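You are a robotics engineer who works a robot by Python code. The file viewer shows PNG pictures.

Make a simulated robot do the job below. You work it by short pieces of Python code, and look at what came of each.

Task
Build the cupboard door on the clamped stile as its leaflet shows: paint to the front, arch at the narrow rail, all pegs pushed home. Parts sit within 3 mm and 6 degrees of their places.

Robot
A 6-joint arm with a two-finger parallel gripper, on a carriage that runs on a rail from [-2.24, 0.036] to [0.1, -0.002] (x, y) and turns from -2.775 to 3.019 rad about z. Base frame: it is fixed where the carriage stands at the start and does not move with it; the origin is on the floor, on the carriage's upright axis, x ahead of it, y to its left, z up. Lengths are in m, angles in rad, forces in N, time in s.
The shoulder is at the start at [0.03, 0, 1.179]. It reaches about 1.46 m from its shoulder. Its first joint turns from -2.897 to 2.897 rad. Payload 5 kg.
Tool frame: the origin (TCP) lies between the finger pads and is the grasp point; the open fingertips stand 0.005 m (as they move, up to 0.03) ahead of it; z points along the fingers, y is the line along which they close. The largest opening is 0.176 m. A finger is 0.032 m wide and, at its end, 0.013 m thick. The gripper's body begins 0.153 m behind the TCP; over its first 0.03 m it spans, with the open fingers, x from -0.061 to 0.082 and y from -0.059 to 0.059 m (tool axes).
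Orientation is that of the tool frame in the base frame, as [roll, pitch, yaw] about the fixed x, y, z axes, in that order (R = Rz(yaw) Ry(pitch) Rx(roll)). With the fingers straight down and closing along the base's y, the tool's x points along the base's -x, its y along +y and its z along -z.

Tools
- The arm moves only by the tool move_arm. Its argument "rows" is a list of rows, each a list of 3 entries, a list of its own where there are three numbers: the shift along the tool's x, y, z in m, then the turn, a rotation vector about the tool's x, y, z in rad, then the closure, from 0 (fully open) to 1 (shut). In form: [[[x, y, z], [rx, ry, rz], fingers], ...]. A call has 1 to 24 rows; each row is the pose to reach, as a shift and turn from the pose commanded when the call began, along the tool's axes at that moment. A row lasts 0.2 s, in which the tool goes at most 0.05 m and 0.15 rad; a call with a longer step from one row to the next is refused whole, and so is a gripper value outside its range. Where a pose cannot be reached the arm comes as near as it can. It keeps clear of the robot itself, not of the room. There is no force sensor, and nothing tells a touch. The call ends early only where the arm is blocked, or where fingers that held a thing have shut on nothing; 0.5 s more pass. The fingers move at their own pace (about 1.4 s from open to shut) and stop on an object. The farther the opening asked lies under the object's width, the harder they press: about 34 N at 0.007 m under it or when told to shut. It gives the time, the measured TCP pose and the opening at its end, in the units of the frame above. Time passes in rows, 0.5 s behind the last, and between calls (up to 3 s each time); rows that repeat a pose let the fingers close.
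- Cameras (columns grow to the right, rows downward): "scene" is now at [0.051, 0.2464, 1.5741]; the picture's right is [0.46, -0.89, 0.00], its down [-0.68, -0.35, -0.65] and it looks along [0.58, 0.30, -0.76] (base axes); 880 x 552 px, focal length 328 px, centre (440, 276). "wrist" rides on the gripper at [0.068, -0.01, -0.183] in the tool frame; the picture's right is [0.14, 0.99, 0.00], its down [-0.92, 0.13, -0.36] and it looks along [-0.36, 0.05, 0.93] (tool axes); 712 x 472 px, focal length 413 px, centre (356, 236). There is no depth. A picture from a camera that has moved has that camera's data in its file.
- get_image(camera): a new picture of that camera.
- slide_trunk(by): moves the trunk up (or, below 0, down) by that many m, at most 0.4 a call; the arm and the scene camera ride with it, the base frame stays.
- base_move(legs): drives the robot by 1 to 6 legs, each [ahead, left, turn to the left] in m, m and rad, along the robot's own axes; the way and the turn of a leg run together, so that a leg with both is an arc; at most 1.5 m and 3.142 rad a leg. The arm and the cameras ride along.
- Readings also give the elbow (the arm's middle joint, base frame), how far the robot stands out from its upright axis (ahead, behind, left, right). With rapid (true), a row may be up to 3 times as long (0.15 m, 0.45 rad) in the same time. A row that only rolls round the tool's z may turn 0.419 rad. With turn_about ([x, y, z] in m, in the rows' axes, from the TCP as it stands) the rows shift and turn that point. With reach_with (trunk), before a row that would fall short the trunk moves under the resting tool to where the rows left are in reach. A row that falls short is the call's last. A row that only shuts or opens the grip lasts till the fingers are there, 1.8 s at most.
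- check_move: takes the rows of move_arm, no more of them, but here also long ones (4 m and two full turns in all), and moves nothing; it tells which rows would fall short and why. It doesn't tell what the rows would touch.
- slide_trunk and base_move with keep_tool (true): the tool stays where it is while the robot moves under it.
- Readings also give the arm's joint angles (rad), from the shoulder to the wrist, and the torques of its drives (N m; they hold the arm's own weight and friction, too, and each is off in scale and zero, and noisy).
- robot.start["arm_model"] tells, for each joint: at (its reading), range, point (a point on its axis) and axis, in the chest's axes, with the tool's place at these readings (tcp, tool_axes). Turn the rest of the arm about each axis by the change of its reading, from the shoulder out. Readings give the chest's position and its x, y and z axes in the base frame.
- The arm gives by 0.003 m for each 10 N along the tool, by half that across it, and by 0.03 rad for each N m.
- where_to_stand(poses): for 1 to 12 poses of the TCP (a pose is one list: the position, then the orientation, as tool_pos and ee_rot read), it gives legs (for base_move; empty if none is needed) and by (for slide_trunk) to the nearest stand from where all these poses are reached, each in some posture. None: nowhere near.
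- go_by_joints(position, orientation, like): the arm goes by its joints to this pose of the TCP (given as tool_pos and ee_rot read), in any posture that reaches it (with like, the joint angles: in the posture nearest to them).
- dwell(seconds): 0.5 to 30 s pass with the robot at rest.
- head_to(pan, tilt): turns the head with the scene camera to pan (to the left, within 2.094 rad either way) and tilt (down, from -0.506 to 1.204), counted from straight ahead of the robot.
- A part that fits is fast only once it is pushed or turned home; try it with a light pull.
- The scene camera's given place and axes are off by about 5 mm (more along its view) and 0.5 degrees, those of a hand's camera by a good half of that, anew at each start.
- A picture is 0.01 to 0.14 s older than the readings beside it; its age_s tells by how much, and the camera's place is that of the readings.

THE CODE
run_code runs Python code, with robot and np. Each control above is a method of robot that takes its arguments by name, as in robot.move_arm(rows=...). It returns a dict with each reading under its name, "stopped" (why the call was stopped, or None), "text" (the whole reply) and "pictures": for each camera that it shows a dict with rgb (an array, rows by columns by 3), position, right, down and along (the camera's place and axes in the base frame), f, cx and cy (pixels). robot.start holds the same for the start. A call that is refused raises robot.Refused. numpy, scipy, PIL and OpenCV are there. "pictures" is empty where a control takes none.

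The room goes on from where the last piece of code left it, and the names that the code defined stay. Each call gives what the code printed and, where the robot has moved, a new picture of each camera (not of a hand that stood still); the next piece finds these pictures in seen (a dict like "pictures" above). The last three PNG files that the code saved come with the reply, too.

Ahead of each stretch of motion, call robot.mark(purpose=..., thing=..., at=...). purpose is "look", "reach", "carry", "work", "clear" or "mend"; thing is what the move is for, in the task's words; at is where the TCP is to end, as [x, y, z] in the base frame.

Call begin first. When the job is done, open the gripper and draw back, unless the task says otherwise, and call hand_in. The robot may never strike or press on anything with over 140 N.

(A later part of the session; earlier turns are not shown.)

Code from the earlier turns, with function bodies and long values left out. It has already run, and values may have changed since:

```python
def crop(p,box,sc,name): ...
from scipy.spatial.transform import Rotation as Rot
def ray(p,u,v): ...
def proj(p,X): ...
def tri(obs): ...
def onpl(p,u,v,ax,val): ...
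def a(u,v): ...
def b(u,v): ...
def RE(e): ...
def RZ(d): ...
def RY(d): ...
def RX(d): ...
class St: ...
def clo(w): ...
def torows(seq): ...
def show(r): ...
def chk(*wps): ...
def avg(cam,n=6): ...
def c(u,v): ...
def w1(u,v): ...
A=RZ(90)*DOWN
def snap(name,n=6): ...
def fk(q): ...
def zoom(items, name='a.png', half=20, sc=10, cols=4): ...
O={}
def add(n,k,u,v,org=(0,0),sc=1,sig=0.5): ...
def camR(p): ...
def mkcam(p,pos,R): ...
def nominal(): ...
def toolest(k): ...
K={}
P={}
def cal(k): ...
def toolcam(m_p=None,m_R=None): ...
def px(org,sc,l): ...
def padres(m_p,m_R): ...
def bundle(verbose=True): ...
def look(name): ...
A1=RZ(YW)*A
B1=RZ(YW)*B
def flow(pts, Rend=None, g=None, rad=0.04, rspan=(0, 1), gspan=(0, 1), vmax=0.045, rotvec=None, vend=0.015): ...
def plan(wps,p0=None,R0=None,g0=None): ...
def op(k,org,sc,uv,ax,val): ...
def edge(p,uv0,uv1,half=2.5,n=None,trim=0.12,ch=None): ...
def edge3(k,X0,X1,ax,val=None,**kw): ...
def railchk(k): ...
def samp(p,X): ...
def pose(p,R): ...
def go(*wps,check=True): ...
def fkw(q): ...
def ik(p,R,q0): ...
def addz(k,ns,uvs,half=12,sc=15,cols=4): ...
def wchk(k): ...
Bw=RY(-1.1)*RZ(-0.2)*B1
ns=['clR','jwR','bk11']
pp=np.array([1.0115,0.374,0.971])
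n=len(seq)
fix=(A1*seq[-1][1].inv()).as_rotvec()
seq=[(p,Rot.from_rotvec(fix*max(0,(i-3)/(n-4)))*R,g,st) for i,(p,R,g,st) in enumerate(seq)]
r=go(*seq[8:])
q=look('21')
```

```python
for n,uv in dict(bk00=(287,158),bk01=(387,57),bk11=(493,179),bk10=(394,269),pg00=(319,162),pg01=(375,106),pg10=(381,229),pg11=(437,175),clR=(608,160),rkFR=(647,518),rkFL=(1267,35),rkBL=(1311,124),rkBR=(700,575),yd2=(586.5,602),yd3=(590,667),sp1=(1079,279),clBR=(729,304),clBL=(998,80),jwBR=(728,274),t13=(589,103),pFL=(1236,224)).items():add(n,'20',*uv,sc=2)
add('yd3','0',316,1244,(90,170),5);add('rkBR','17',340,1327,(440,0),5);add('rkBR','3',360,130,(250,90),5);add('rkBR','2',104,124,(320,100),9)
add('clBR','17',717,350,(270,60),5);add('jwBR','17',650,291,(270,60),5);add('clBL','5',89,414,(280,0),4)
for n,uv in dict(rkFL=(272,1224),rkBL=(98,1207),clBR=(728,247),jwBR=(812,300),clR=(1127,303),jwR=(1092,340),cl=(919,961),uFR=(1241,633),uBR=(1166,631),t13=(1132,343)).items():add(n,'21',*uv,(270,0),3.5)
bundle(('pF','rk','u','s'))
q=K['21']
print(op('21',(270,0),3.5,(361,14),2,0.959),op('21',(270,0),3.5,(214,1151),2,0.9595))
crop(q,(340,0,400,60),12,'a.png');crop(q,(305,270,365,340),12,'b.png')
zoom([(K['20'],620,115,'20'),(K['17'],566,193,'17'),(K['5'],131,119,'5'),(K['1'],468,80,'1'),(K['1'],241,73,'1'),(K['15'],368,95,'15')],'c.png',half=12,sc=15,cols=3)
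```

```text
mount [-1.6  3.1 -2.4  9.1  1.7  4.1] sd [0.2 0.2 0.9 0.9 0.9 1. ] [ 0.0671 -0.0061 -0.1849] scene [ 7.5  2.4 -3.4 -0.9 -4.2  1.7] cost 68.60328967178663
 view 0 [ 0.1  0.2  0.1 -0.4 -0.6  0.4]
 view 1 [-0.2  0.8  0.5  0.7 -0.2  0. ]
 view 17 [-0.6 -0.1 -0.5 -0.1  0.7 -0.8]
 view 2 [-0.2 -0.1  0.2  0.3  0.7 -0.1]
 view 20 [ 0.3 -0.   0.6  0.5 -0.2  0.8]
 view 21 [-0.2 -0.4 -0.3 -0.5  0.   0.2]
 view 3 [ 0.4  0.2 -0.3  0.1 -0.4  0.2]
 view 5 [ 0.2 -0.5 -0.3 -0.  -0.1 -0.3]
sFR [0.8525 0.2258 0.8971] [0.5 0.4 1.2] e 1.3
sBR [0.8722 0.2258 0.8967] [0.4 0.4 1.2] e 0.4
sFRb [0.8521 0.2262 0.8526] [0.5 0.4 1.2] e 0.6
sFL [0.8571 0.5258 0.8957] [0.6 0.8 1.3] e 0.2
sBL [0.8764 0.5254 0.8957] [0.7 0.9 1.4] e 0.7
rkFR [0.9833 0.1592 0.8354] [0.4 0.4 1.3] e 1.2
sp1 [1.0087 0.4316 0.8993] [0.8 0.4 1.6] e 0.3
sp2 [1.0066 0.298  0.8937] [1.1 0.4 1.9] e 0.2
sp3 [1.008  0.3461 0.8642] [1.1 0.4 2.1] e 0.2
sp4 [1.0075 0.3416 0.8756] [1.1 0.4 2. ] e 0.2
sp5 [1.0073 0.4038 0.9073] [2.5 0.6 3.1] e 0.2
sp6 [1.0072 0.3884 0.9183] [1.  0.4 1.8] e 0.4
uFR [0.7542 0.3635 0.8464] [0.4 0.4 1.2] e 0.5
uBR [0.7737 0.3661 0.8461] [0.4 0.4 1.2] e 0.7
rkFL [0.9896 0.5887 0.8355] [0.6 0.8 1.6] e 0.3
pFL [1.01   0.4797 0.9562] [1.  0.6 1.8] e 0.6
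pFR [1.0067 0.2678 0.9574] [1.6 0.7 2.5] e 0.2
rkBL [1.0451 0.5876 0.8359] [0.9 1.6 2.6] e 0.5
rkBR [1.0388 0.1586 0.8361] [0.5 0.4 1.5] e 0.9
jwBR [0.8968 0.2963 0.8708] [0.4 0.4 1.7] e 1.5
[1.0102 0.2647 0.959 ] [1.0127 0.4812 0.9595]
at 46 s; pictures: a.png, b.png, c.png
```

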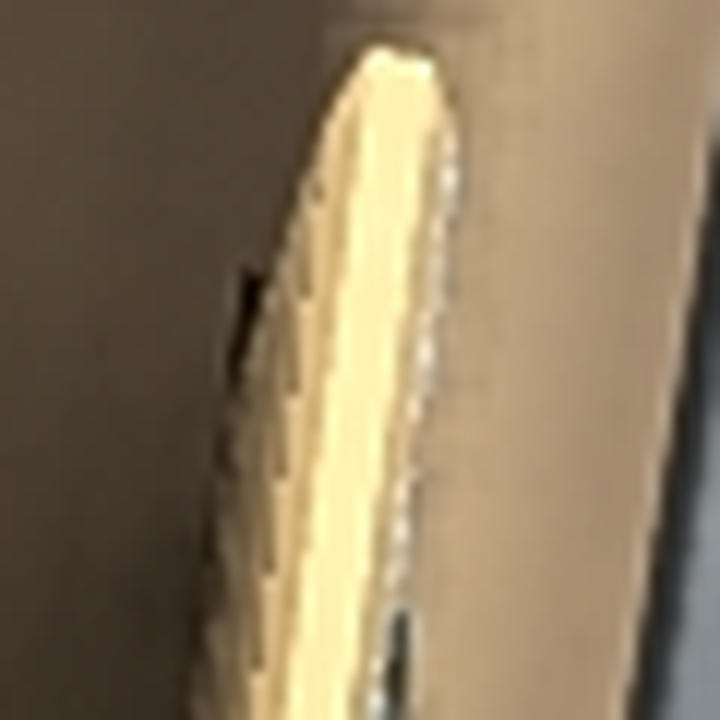

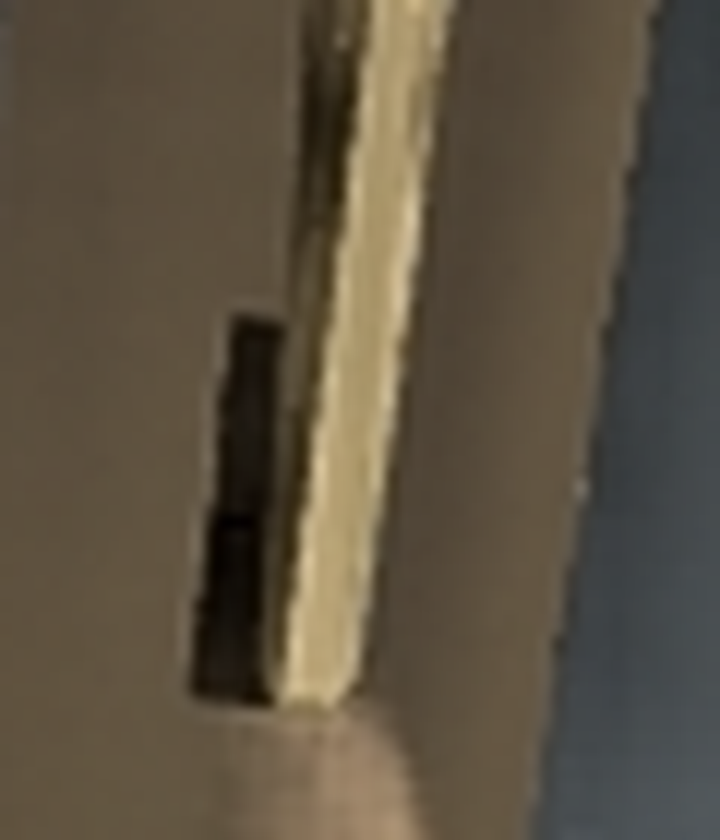

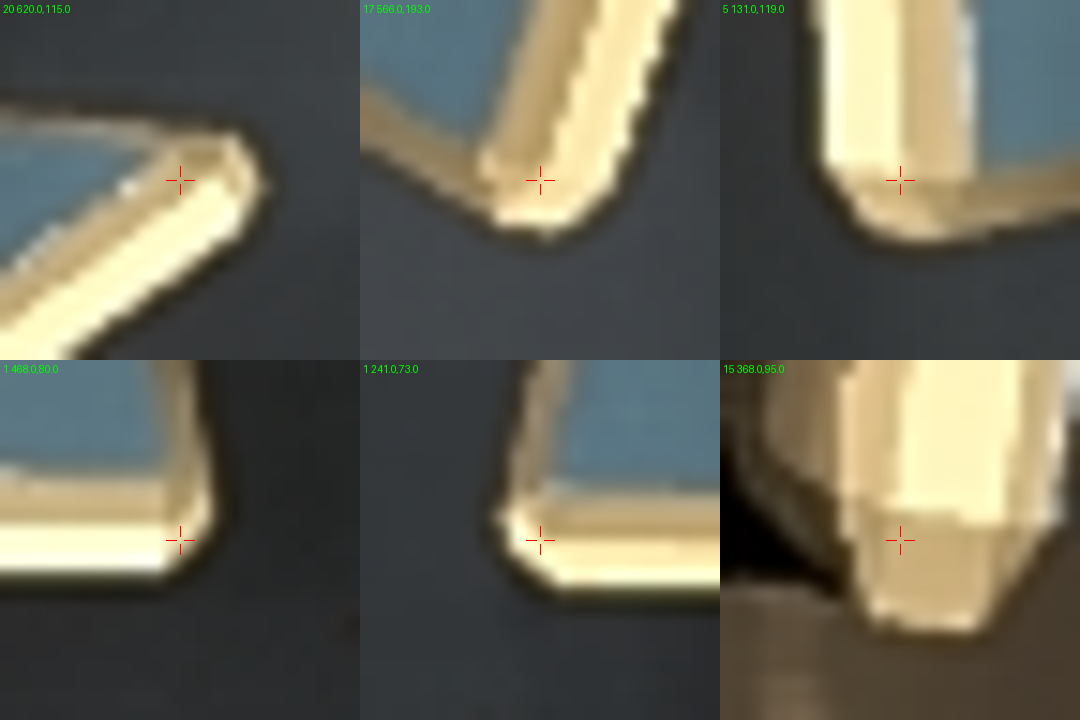

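```python
pp=np.array([1.0120,0.3740,0.9715])
r=go((pp+[0,0,0.02],RY(-0.2)*A1,clo(0.035),0.025),(pp,None,clo(0.028),0.012))
q=look('22')
r=go((None,None,1.0))
q=look('23')
crop(K['22'],(270,0,430,472),3,'a.png')
crop(K['23'],(270,0,430,472),3,'b.png')
```

```text
t 47.4 pos [1.0106, 0.3745, 0.972] err mm [-1.4  0.5  0.5] roterr deg [-0.06 -0.06 -0.03] w 0.028 stopped None
  q [-0.396, 0.946, 0.0, 1.199, -0.002, 0.993, -1.157] tau [-7.67, -75.49, 2.79, -19.87, 0.6, 0.05, -0.07]
est [1.0104 0.3743 0.9722] err [-1.6  0.3  0.7] rot [-0.04 -0.   -0.06]
t 48.1 pos [1.0106, 0.3744, 0.972] err mm [-1.4  0.4  0.5] roterr deg [-0.06 -0.06 -0.03] w 0.006 stopped None
  q [-0.396, 0.946, 0.0, 1.199, -0.003, 0.991, -1.157] tau [-6.37, -76.06, 2.2, -19.87, 0.4, 0.23, -0.02]
est [1.0104 0.3742 0.9722] err [-1.6  0.2  0.7] rot [-0.04 -0.01 -0.06]
at 48 s; pictures: scene, wrist, a.png, b.png
```

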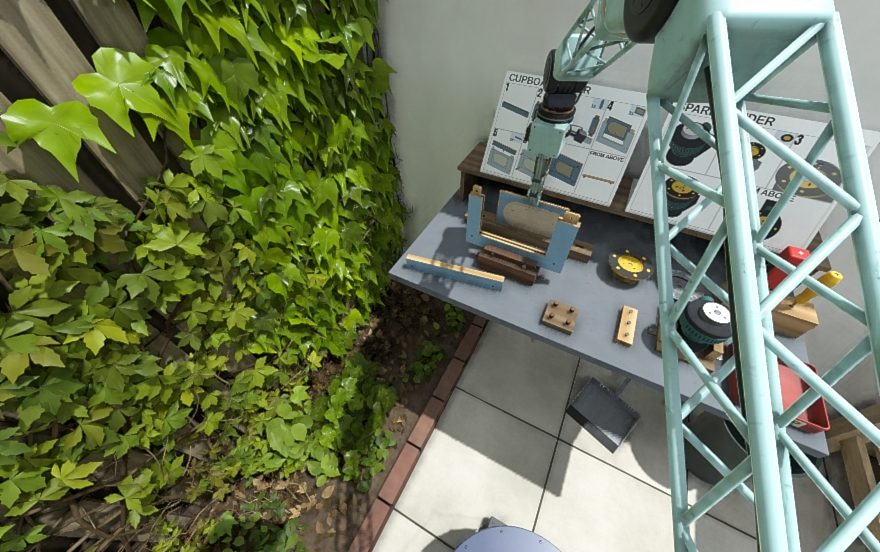

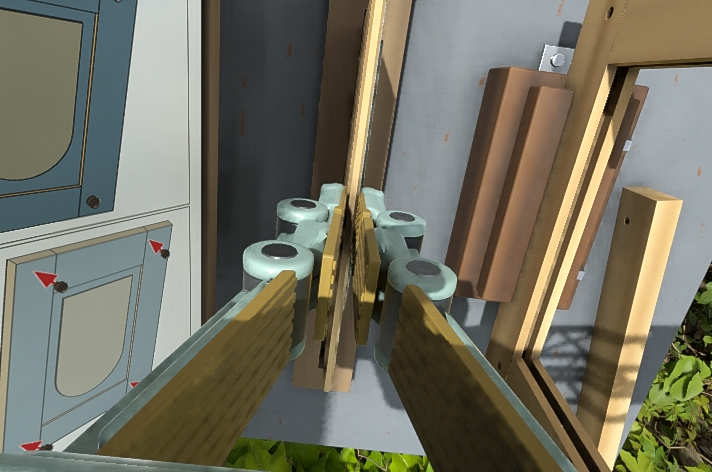

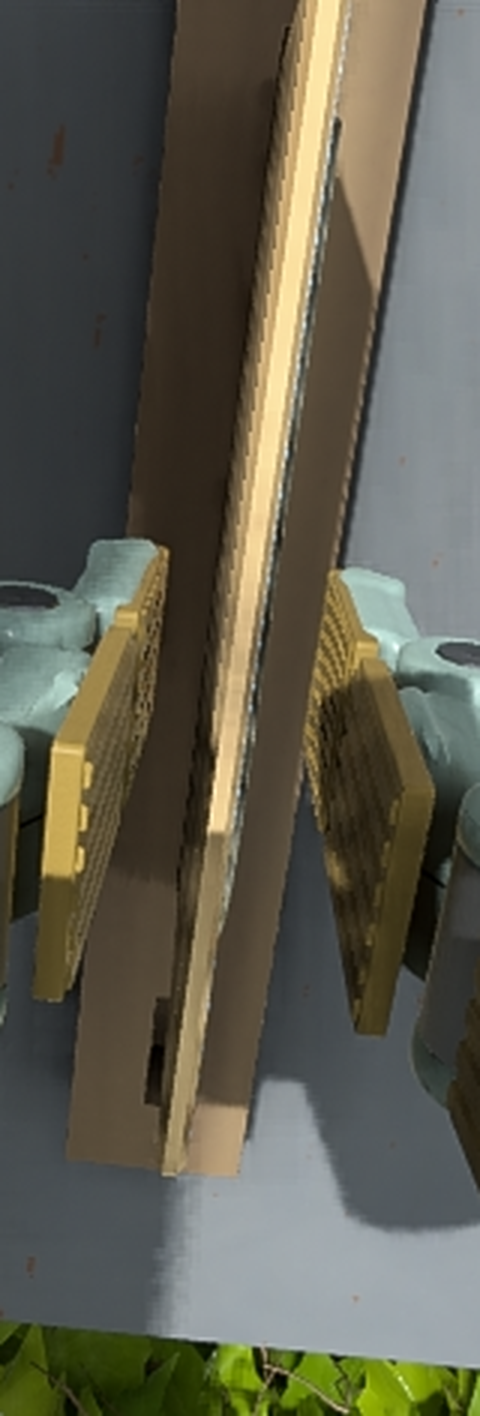

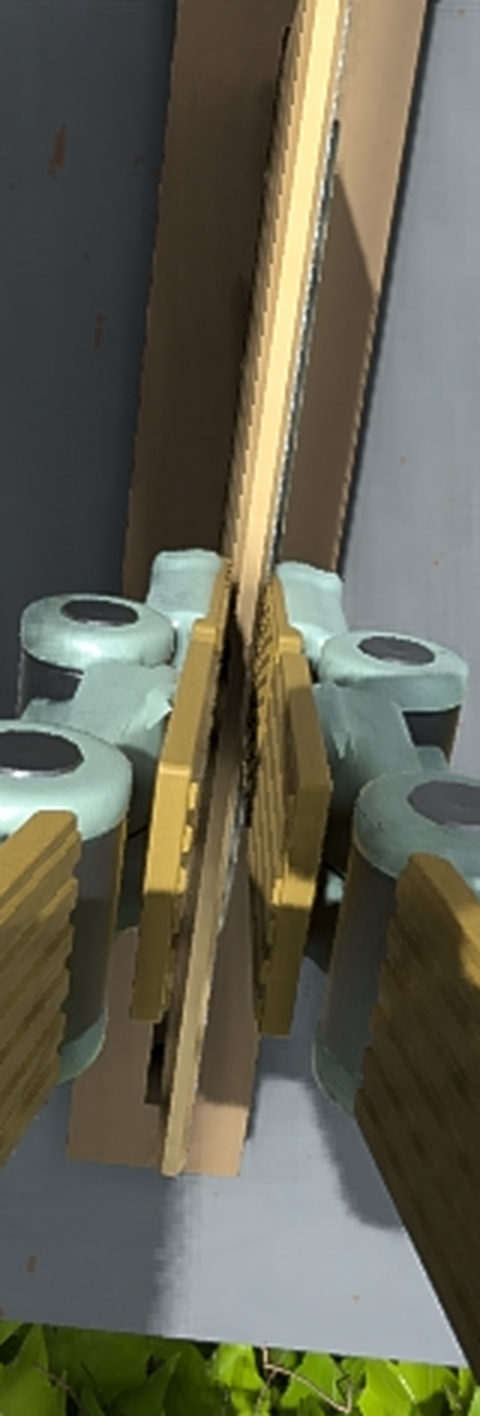

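```python
Ap=RY(0.85)*A1
robot.mark(purpose='carry',thing='panel',at=[0.864,0.384,1.045])
r=go(*flow([pp+[-0.001,0,0.09],[0.93,0.383,1.24],[0.8642,0.3842,1.24],[0.8642,0.3842,1.218]],Rend=Ap,rspan=(0.15,0.9),rad=0.04,vend=0.01))
q=look('24')
crop(q,(300,0,420,160),7,'a.png')
crop(q,(270,290,390,450),7,'b.png')
crop(K['s24'],(460,90,620,260),7,'c.png')
```

```text
t 50.8 pos [0.8636, 0.3855, 1.2167] err mm [-0.6  1.3 -1.3] roterr deg [ 0.02  0.1  -0.09] w 0.006 stopped None
  q [-0.473, 0.592, 0.0, 1.382, 0.009, 1.183, -1.084] tau [-5.64, -61.45, 2.08, -21.3, 0.48, 0.18, -0.04]
est [0.8638 0.3856 1.2166] err [-0.4  1.4 -1.4] rot [-0.01  0.12 -0.11]
at 51 s; pictures: scene, wrist, a.png, b.png, c.png
```

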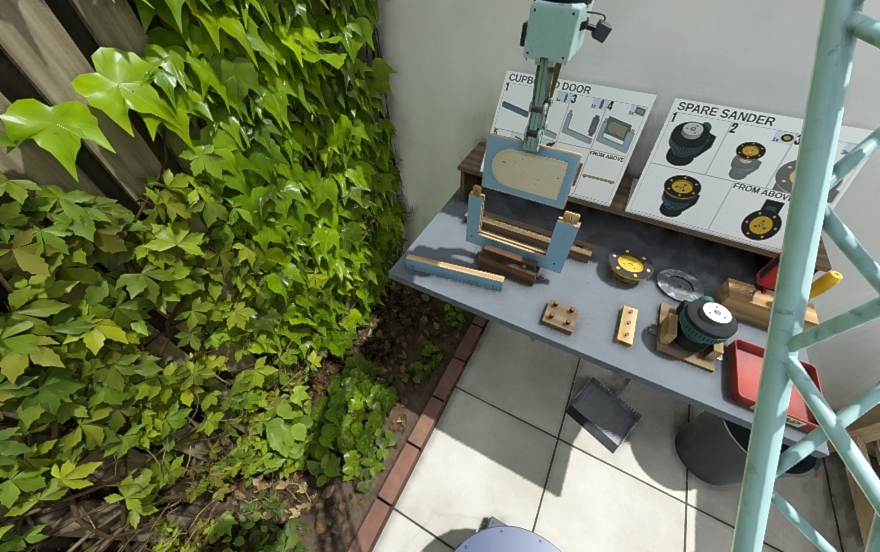

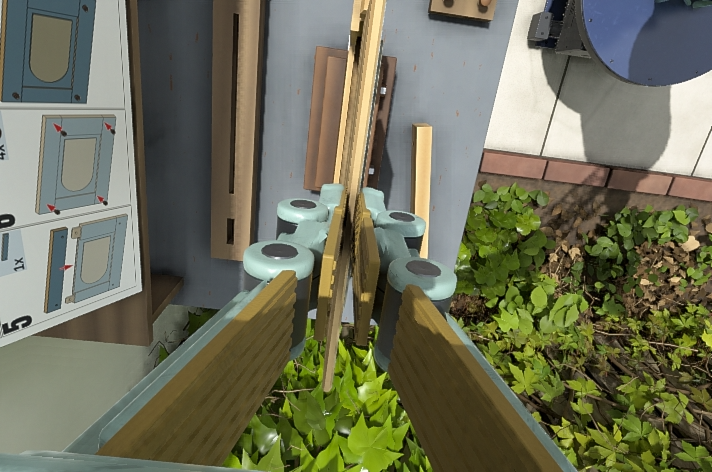

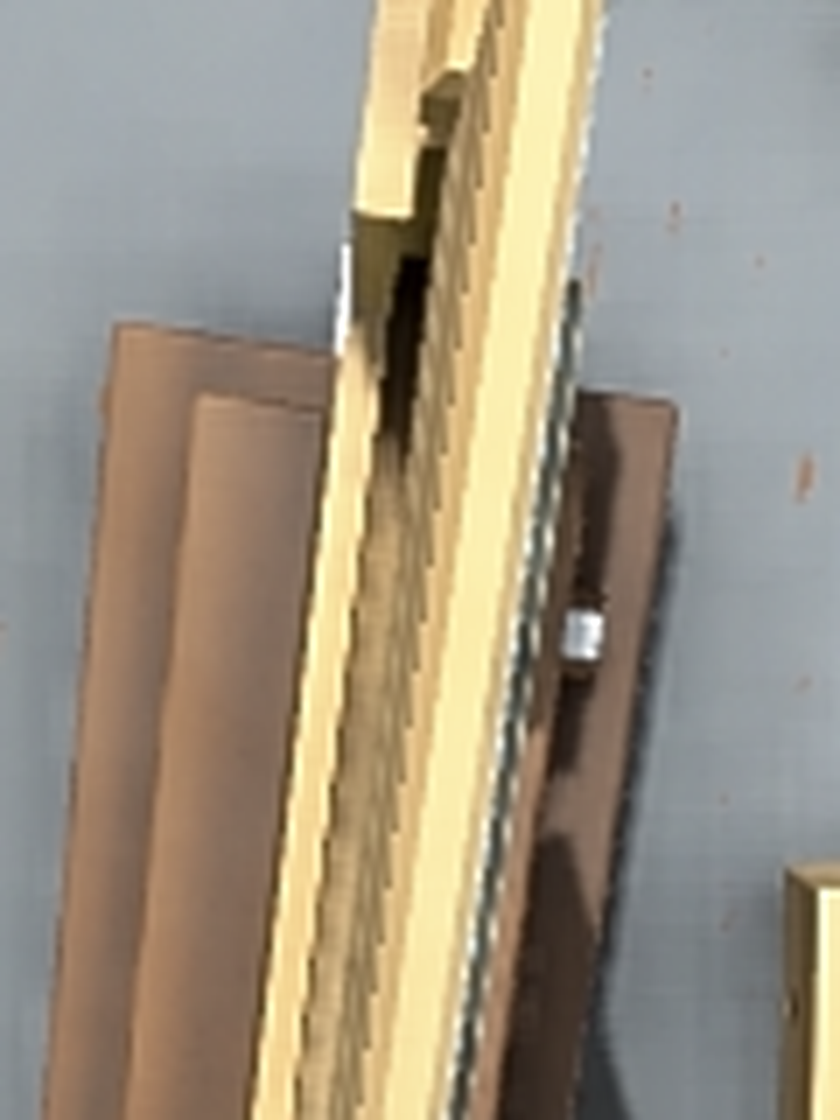

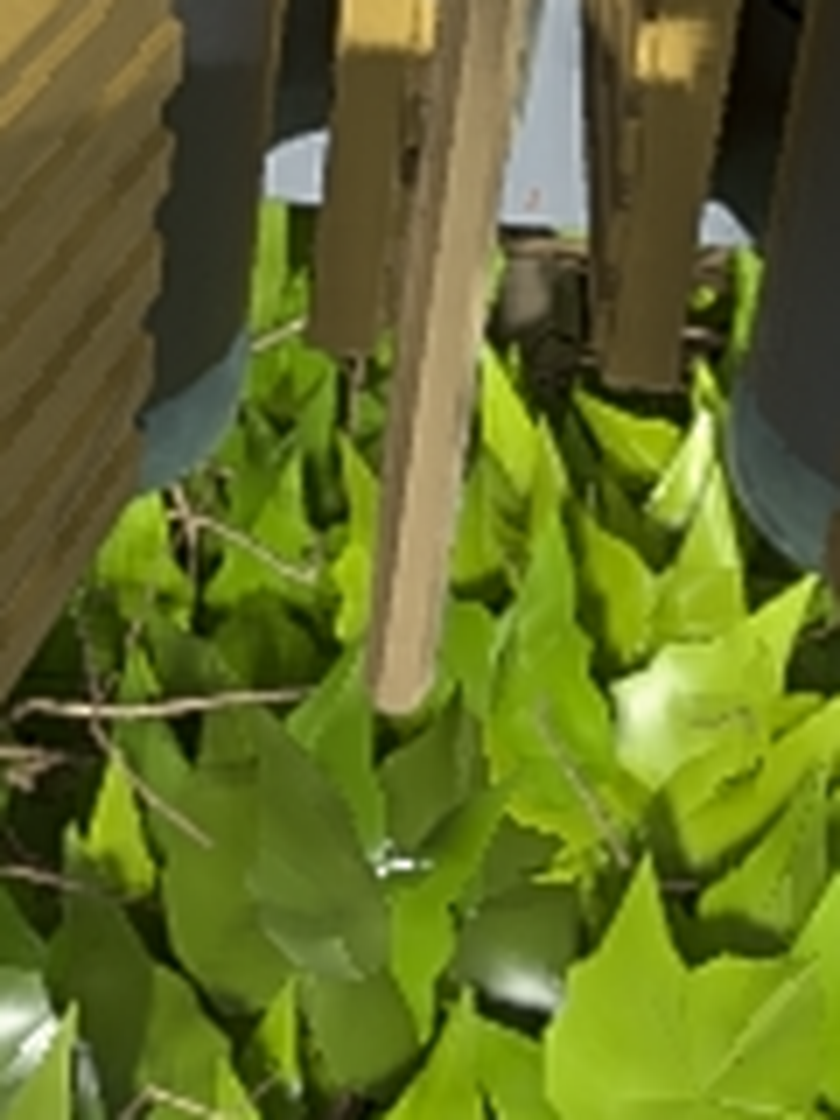

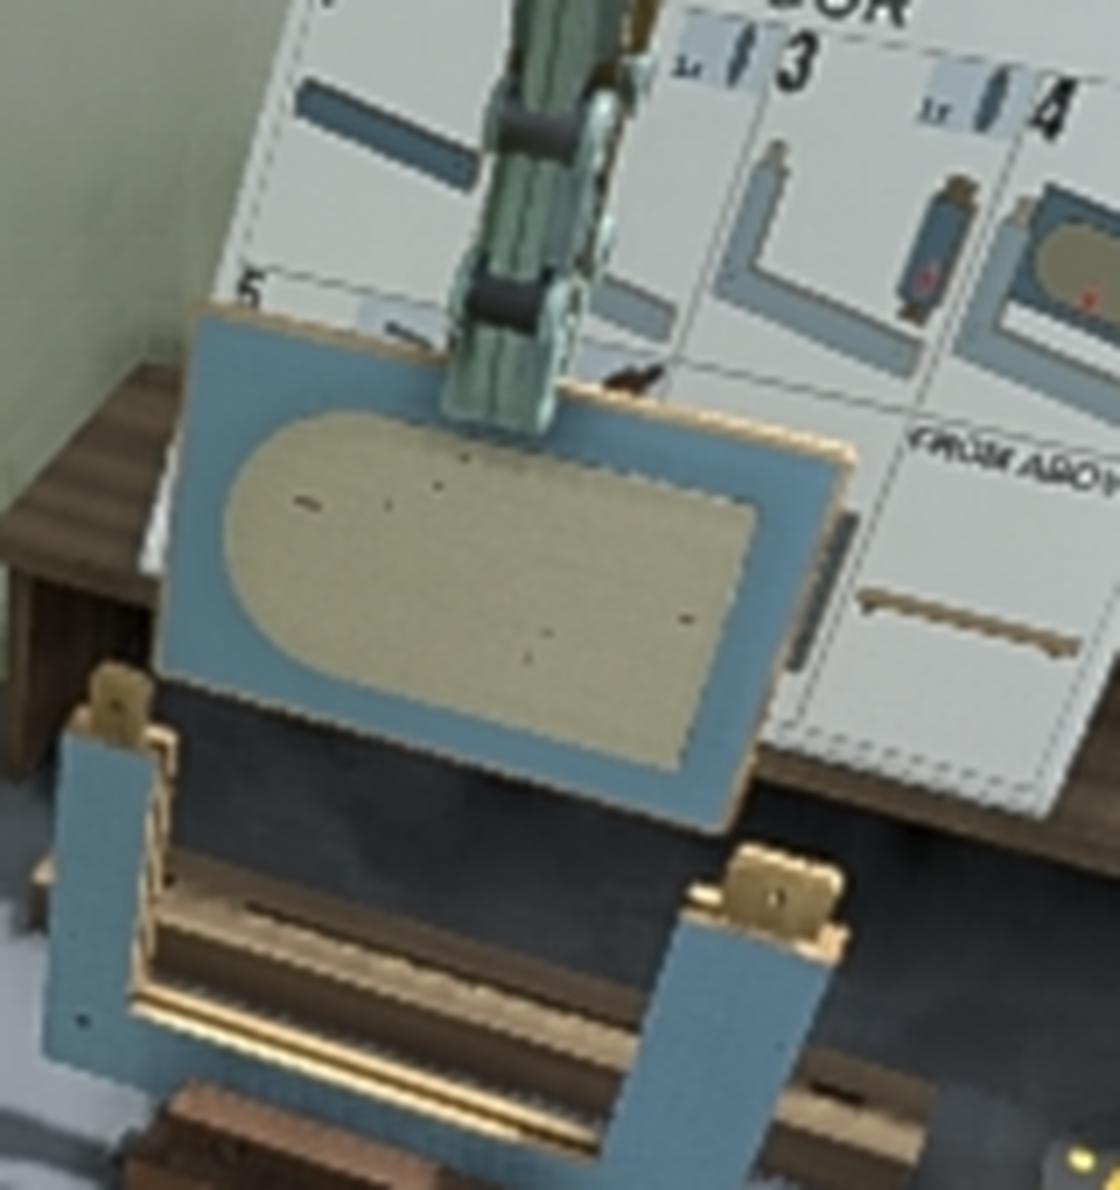

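```python
def xc(y):return 0.8623+(y-0.2258)*0.0148
def lin(e,i=1,j=0):
    c_=np.polyfit(e[:,i],e[:,j],1);rs=e[:,j]-np.polyval(c_,e[:,i]);ok=abs(rs)<max(2*rs.std(),1e-5);return np.polyfit(e[ok,i],e[ok,j],1)
def pchk(k):
    z=K[k]['tp'][2];zt=z-0.0122;zb=zt-0.144
    print('panel back-bottom',[op(k,(300,0),7,uv,2,zb+0.003) for uv in [(436,200),(404,450),(323,1060)]])
    print('panel top flat',[op(k,(300,0),7,uv,2,zt) for uv in [(556,10),(402,1100)]],op(k,(270,290),7,(402,700),2,zt))
    ks='s'+k;ch=(-1,0,1);m=lambda *a_,**kw:np.median(edge3(ks,*a_,0,ch=ch,half=1.5,**kw),0)
    print('scene panel L',m([xc(.49)-.003,.491,zb+.005],[xc(.49)-.003,.491,zt-.005]),'R',m([xc(.28)-.003,.279,zb+.005],[xc(.28)-.003,.279,zt-.005]))
    print('scene panel bottom L',m([xc(.44)-.003,.39,zb+.003],[xc(.44)-.003,.49,zb+.003]),'R',m([xc(.33)-.003,.28,zb+.003],[xc(.33)-.003,.38,zb+.003]))
    print('rails',[m([xc(y)-.01,y,.96],[xc(y)-.01,y,1.025])[1].round(4) for y in(.526,.486,.2815,.226)])
pchk('24')
print('rail back lip',op('24',(300,0),7,(353,212),2,1.0265),op('24',(300,0),7,(412,219),2,1.0265))
print(P['clBR'],op('24',(300,0),7,(114,324),2,P['clBR'][2]),P['clR'],op('24',(300,0),7,(679,402),2,P['clR'][2]))
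print('stile back',op('24',(300,0),7,(334,380),2,.8965),op('24',(300,0),7,(254,1100),2,.8965))
print('narrow top from 11/14', [op('11',(420,0),5,uv,2,1.0265) for uv in [(616,632),(776,656),(527,950)]],[op('11',(420,0),5,uv,2,.8965) for uv in [(322,557),(430,568),(268,775)]])
```

```text
panel back-bottom [array([0.865 , 0.2826, 1.0634]), array([0.8654, 0.3071, 1.0634]), array([0.867 , 0.3732, 1.0634])]
panel top flat [array([0.8619, 0.2865, 1.2044]), array([0.8634, 0.3524, 1.2044])] [0.8647 0.4915 1.2044]
scene panel L [0.8632 0.492  1.1364] R [0.8601 0.28   1.137 ]
scene panel bottom L [0.8625 0.4391 1.0632] R [0.8608 0.3291 1.0634]
rails [np.float64(0.5279), np.float64(0.4877), np.float64(0.2815), np.float64(0.2252)]
rail back lip [0.8737 0.2811 1.0265] [0.8667 0.281  1.0265]
[0.9129 0.2861 0.85  ] [0.9137 0.2859 0.85  ] [0.8134 0.287  0.8508] [0.8143 0.2866 0.8508]
stile back [0.8746 0.2926 0.8965] [0.8757 0.4085 0.8965]
narrow top from 11/14 [array([0.8725, 0.4849, 1.0265]), array([0.8524, 0.4853, 1.0265]), array([0.8728, 0.5249, 1.0265])] [array([0.8719, 0.4845, 0.8965]), array([0.8522, 0.484 , 0.8965]), array([0.873 , 0.5242, 0.8965])]
at 51 s; pictures: none, as the robot has not moved
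```

```python
px_,py_=0.8659,0.3828
r=go(([px_,py_,1.214],Ap,None,0.006),([px_,py_,1.187],Ap,None,0.009))
q=look('25');pchk('25')
crop(q,(300,0,420,160),7,'a.png')
crop(K['s25'],(460,90,620,260),7,'c.png')
```

```text
t 52.0 pos [0.8653, 0.3836, 1.1878] err mm [-0.6  0.8  0.8] roterr deg [ 0.01 -0.01 -0.09] w 0.006 stopped None
  q [-0.471, 0.607, 0.0, 1.421, 0.007, 1.129, -1.087] tau [-5.19, -62.35, 1.86, -21.47, 0.5, 0.06, 0.05]
est [0.865  0.3831 1.187 ] err [-0.9  0.3 -0. ] rot [ 0.01  0.05 -0.13]
panel back-bottom [array([0.8662, 0.2802, 1.0338]), array([0.8667, 0.3047, 1.0338]), array([0.8683, 0.3708, 1.0338])]
panel top flat [array([0.8631, 0.2841, 1.1748]), array([0.8645, 0.35  , 1.1748])] [0.8659 0.4891 1.1748]
scene panel L [0.8632 0.489  1.1072] R [0.8601 0.2773 1.107 ]
scene panel bottom L [0.8625 0.439  1.035 ] R [0.8608 0.3291 1.0354]
rails [np.float64(0.5276), np.float64(0.4868), np.float64(0.2806), np.float64(0.225)]
at 52 s; pictures: scene, wrist, a.png, c.png
```

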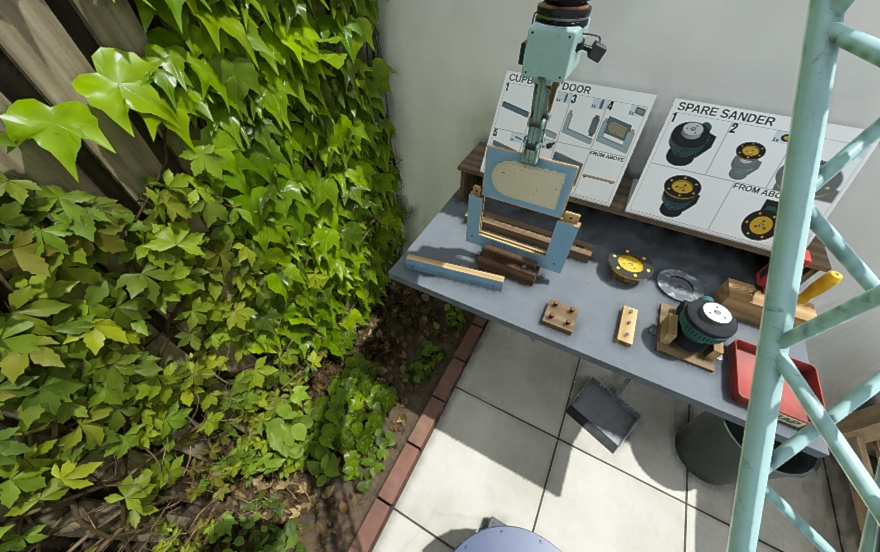

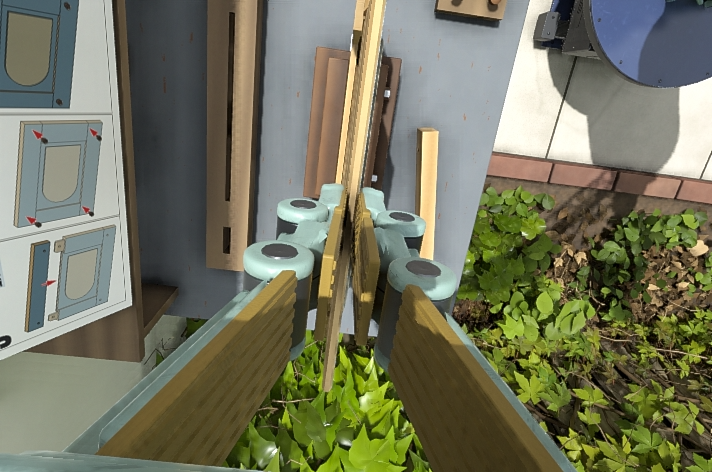

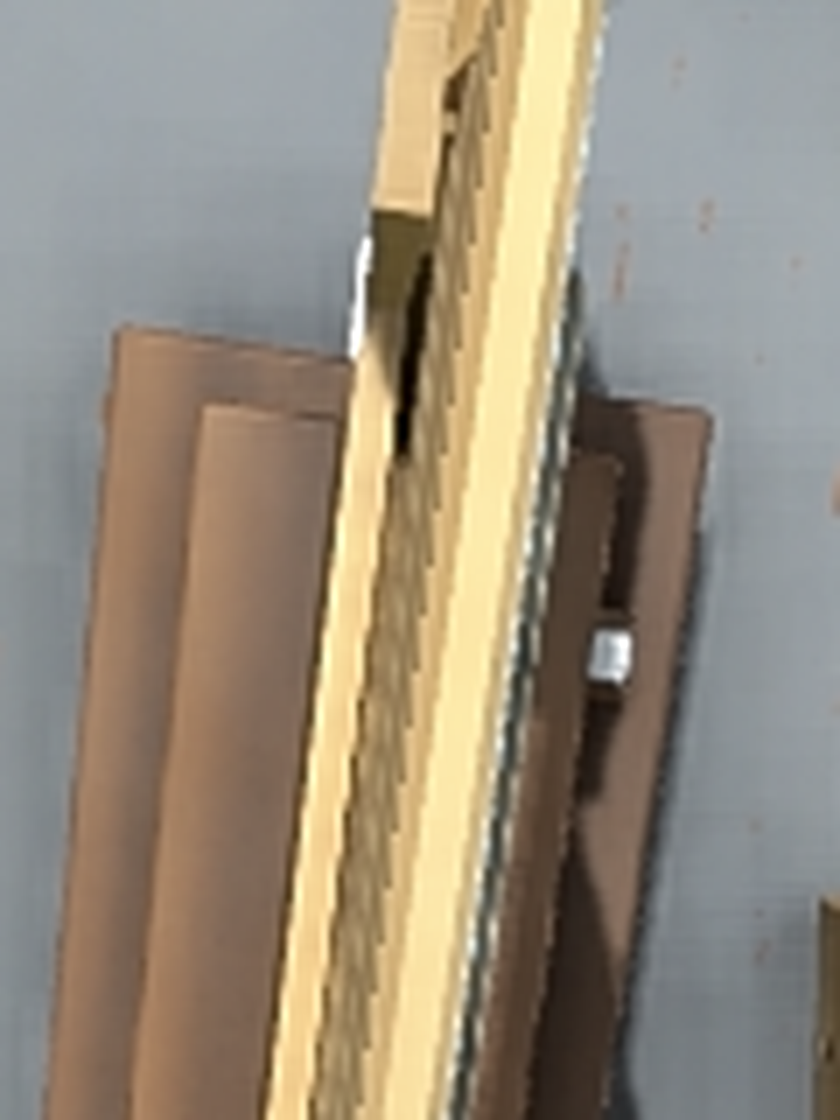

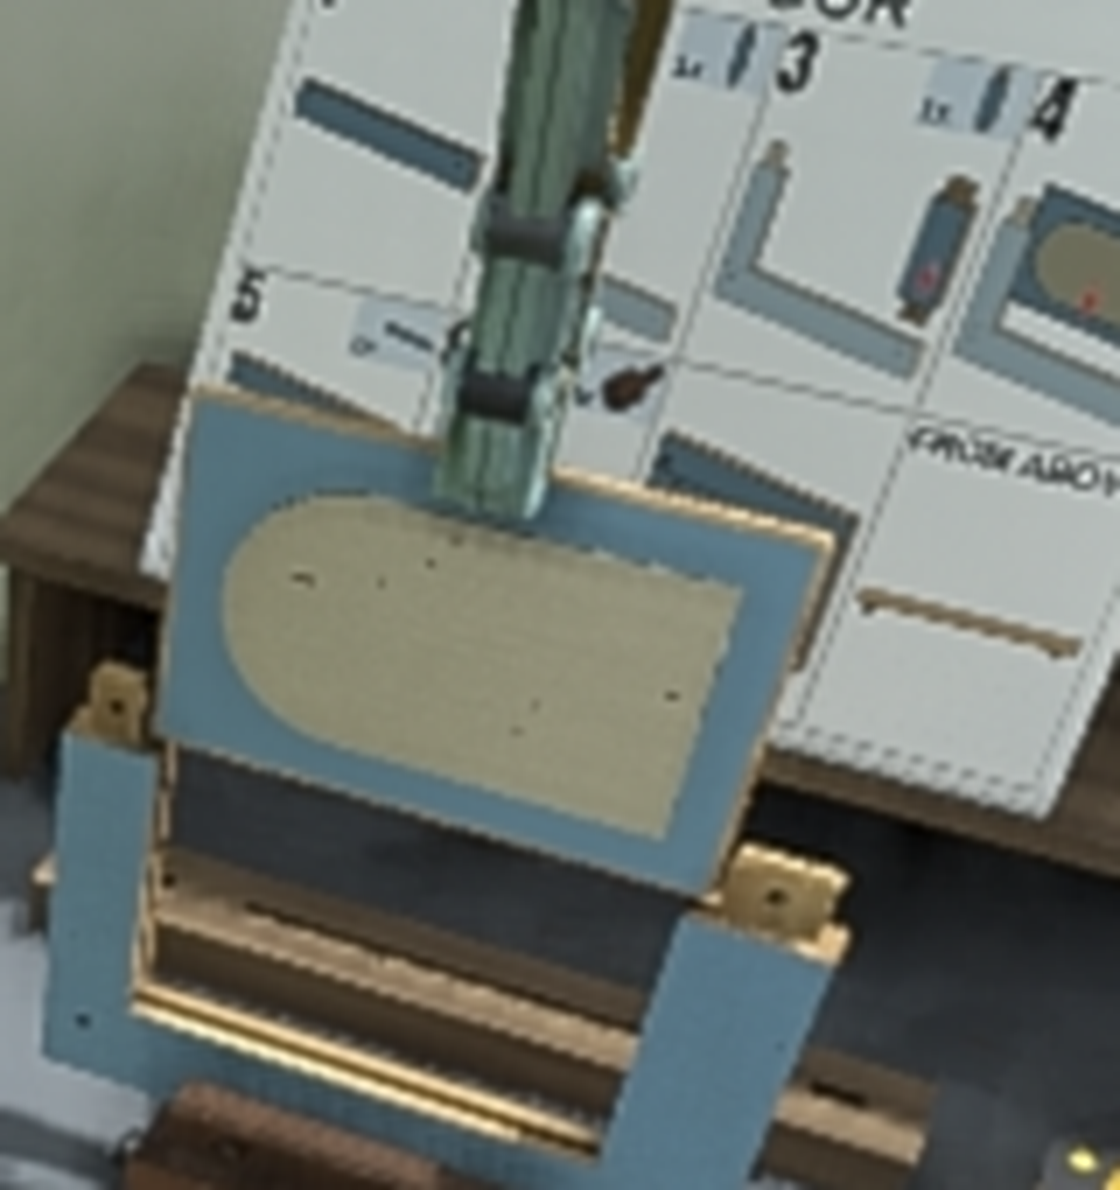

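```python
robot.mark(purpose='work',thing='panel',at=[0.865,0.3835,1.045])
px_,py_=0.8657,0.3831
r=go(([px_,py_,1.173],Ap,None,0.004))
if r['tool_pos'][2]<1.176:
    r=go(([px_,py_,1.056],Ap,None,0.012))
    if r['tool_pos'][2]<1.059:
        r=go(([px_,py_,1.039],Ap,None,0.004))
q=look('26')
crop(q,(300,0,420,160),7,'a.png')
crop(K['s26'],(460,120,620,290),7,'c.png')
```

```text
t 53.0 pos [0.8648, 0.3834, 1.1721] err mm [-0.9  0.3 -0.9] roterr deg [-0.04  0.1  -0.09] w 0.006 stopped None
  q [-0.471, 0.616, 0.0, 1.435, 0.007, 1.105, -1.087] tau [-5.94, -62.36, 2.92, -22.12, 0.58, 0.2, -0.04]
t 55.5 pos [0.8652, 0.3836, 1.0572] err mm [-0.5  0.5  1.2] roterr deg [-0.04 -0.01  0.03] w 0.006 stopped None
  q [-0.471, 0.702, 0.0, 1.543, 0.009, 0.913, -1.089] tau [-5.86, -65.04, 3.27, -18.9, 0.7, 0.2, -0.15]
t 56.6 pos [0.8662, 0.383, 1.0436] err mm [ 0.5 -0.1  4.6] roterr deg [-0.04 -0.01 -0.09] w 0.006 stopped None
  q [-0.469, 0.712, 0.0, 1.548, 0.009, 0.895, -1.089] tau [-4.71, -53.11, 2.57, -14.31, 0.67, 0.08, 0.12]
est [0.8658 0.3828 1.0443] err [ 0.1 -0.3  5.3] rot [-0.06  0.02 -0.05]
at 57 s; pictures: scene, wrist, a.png, c.png
```

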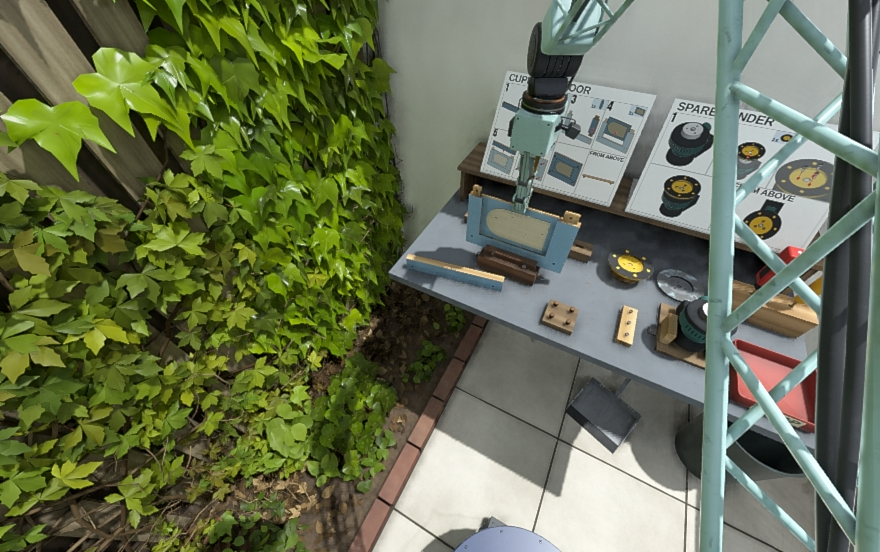

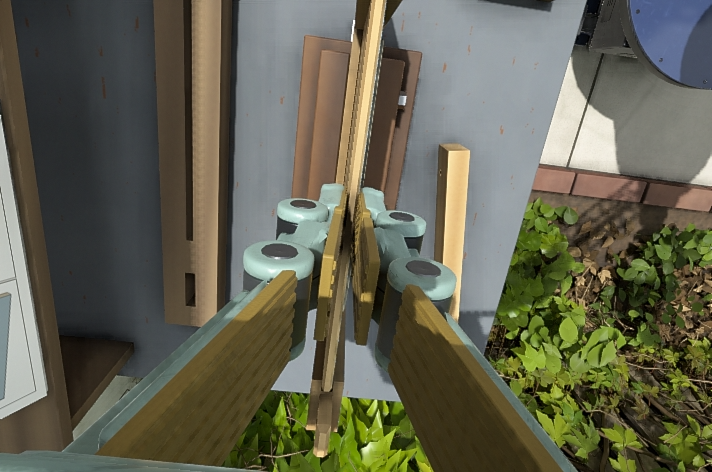

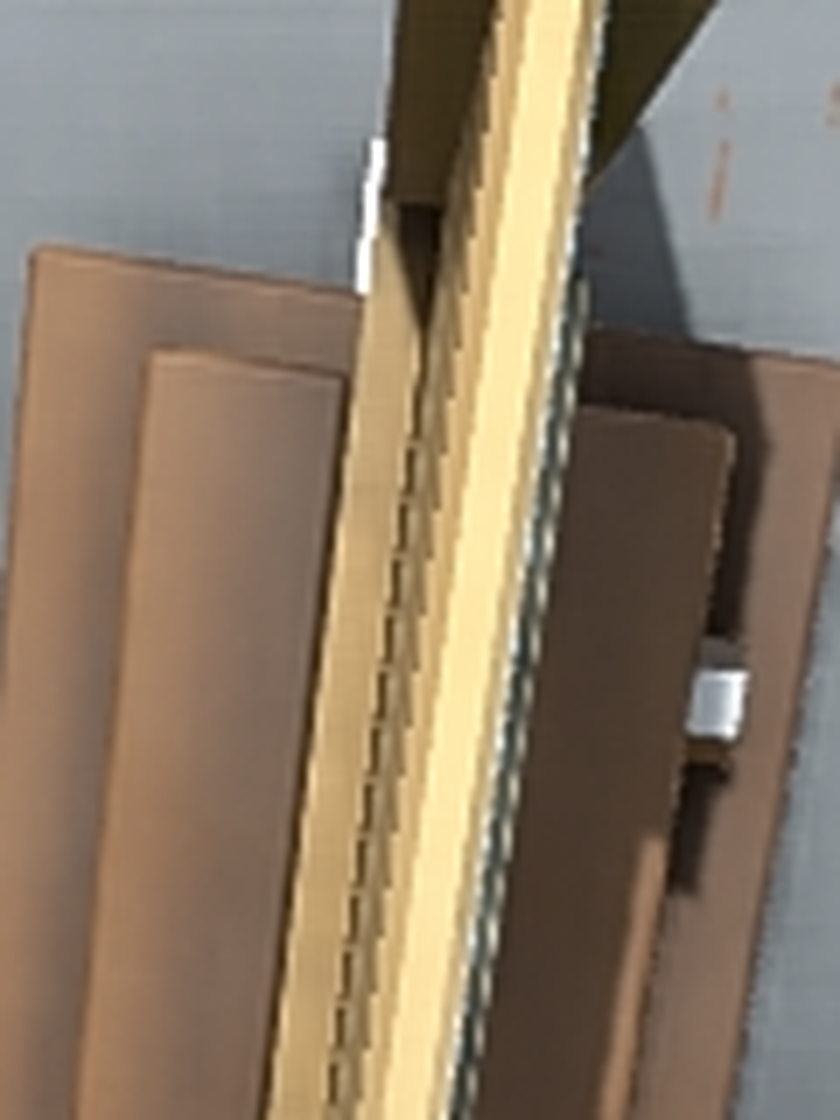

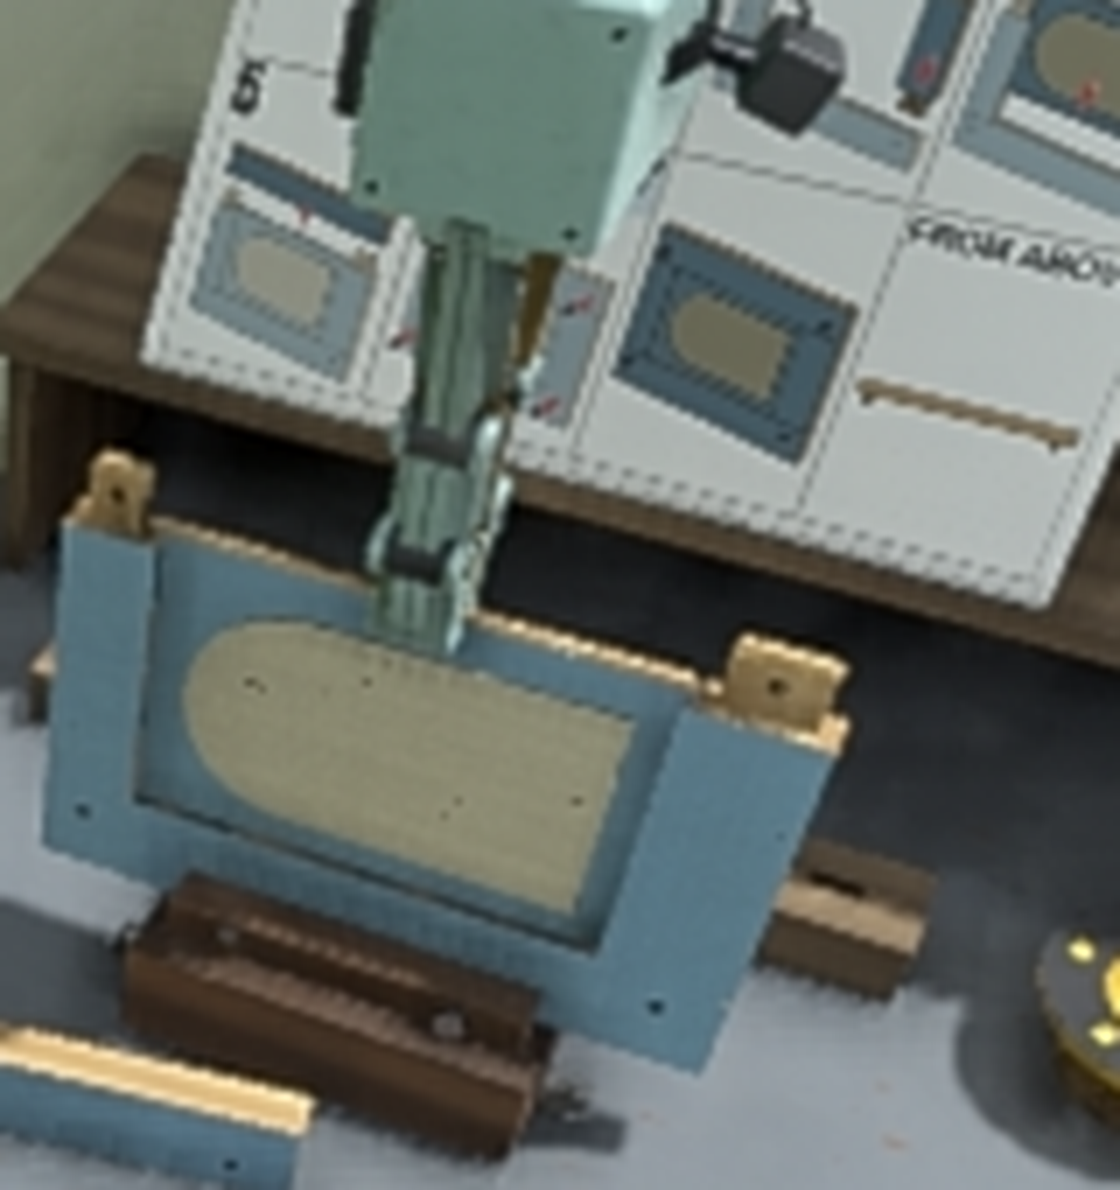

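```python
uL=np.mean([op('5',(280,0),4,uv,2,0.846) for uv in [(785,1255)]],0);print(uL,op('11',(420,0),5,(782,1402),2,0.846))
d=uL-P['uFR'];yu=np.degrees(np.arctan2(-d[0],d[1]));print(np.linalg.norm(d),yu)
cu=(P['uFR']+P['uBR'])/2+d/np.linalg.norm(d)*0.15;print(cu)
assert abs(np.linalg.norm(d)-0.3)<0.005
Au=RZ(yu)*A
robot.mark(purpose='clear',thing='panel',at=[0.865,0.383,1.11])
r=go(([0.8652,py_,1.043],Ap,None,0.01))
r=go((None,None,clo(0.035)))
robot.mark(purpose='reach',thing='second stile',at=[cu[0],cu[1],0.842])
r=go(*flow([[0.8652,py_,1.125],[cu[0],cu[1]-0.01,1.11],[cu[0],cu[1],1.03]],Rend=Au,rspan=(0.25,0.9),g=clo(0.05),rad=0.04))
q=look('27')
crop(q,(60,0,460,472),3,'a.png')
crop(K['s27'],(460,120,620,290),7,'c.png')
```

```text
[0.7105 0.6599 0.846 ] [0.706  0.6602 0.846 ]
0.2996646299801637 8.385932730641017
[0.7421 0.5132 0.846 ]
t 57.0 pos [0.8664, 0.383, 1.0436] err mm [ 1.2 -0.1  0.6] roterr deg [-0.04 -0.01 -0.09] w 0.006 stopped None
  q [-0.469, 0.712, 0.0, 1.548, 0.009, 0.897, -1.089] tau [-4.93, -63.18, 3.52, -17.39, 0.87, 0.08, -0.01]
t 58.0 pos [0.8658, 0.383, 1.0441] err mm [ 0.6 -0.1  1.1] roterr deg [-0.04 -0.01 -0.09] w 0.0348 stopped None
  q [-0.469, 0.712, 0.0, 1.55, 0.009, 0.895, -1.089] tau [-6.55, -65.49, 2.25, -18.32, 0.6, 0.22, 0.03]
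t 60.3 pos [0.7418, 0.5123, 1.0297] err mm [-0.3 -0.9 -0.3] roterr deg [-0.24  0.06 -0.09] w 0.0479 stopped None
  q [-0.686, 0.679, 0.0, 1.658, -0.003, 0.808, -1.026] tau [-5.21, -61.42, 2.4, -18.32, 0.71, 0.12, 0.03]
est [0.7412 0.5127 1.0303] err [-0.9 -0.5  0.3] rot [-0.22  0.07 -0.07]
at 60 s; pictures: scene, wrist, a.png, c.png
```

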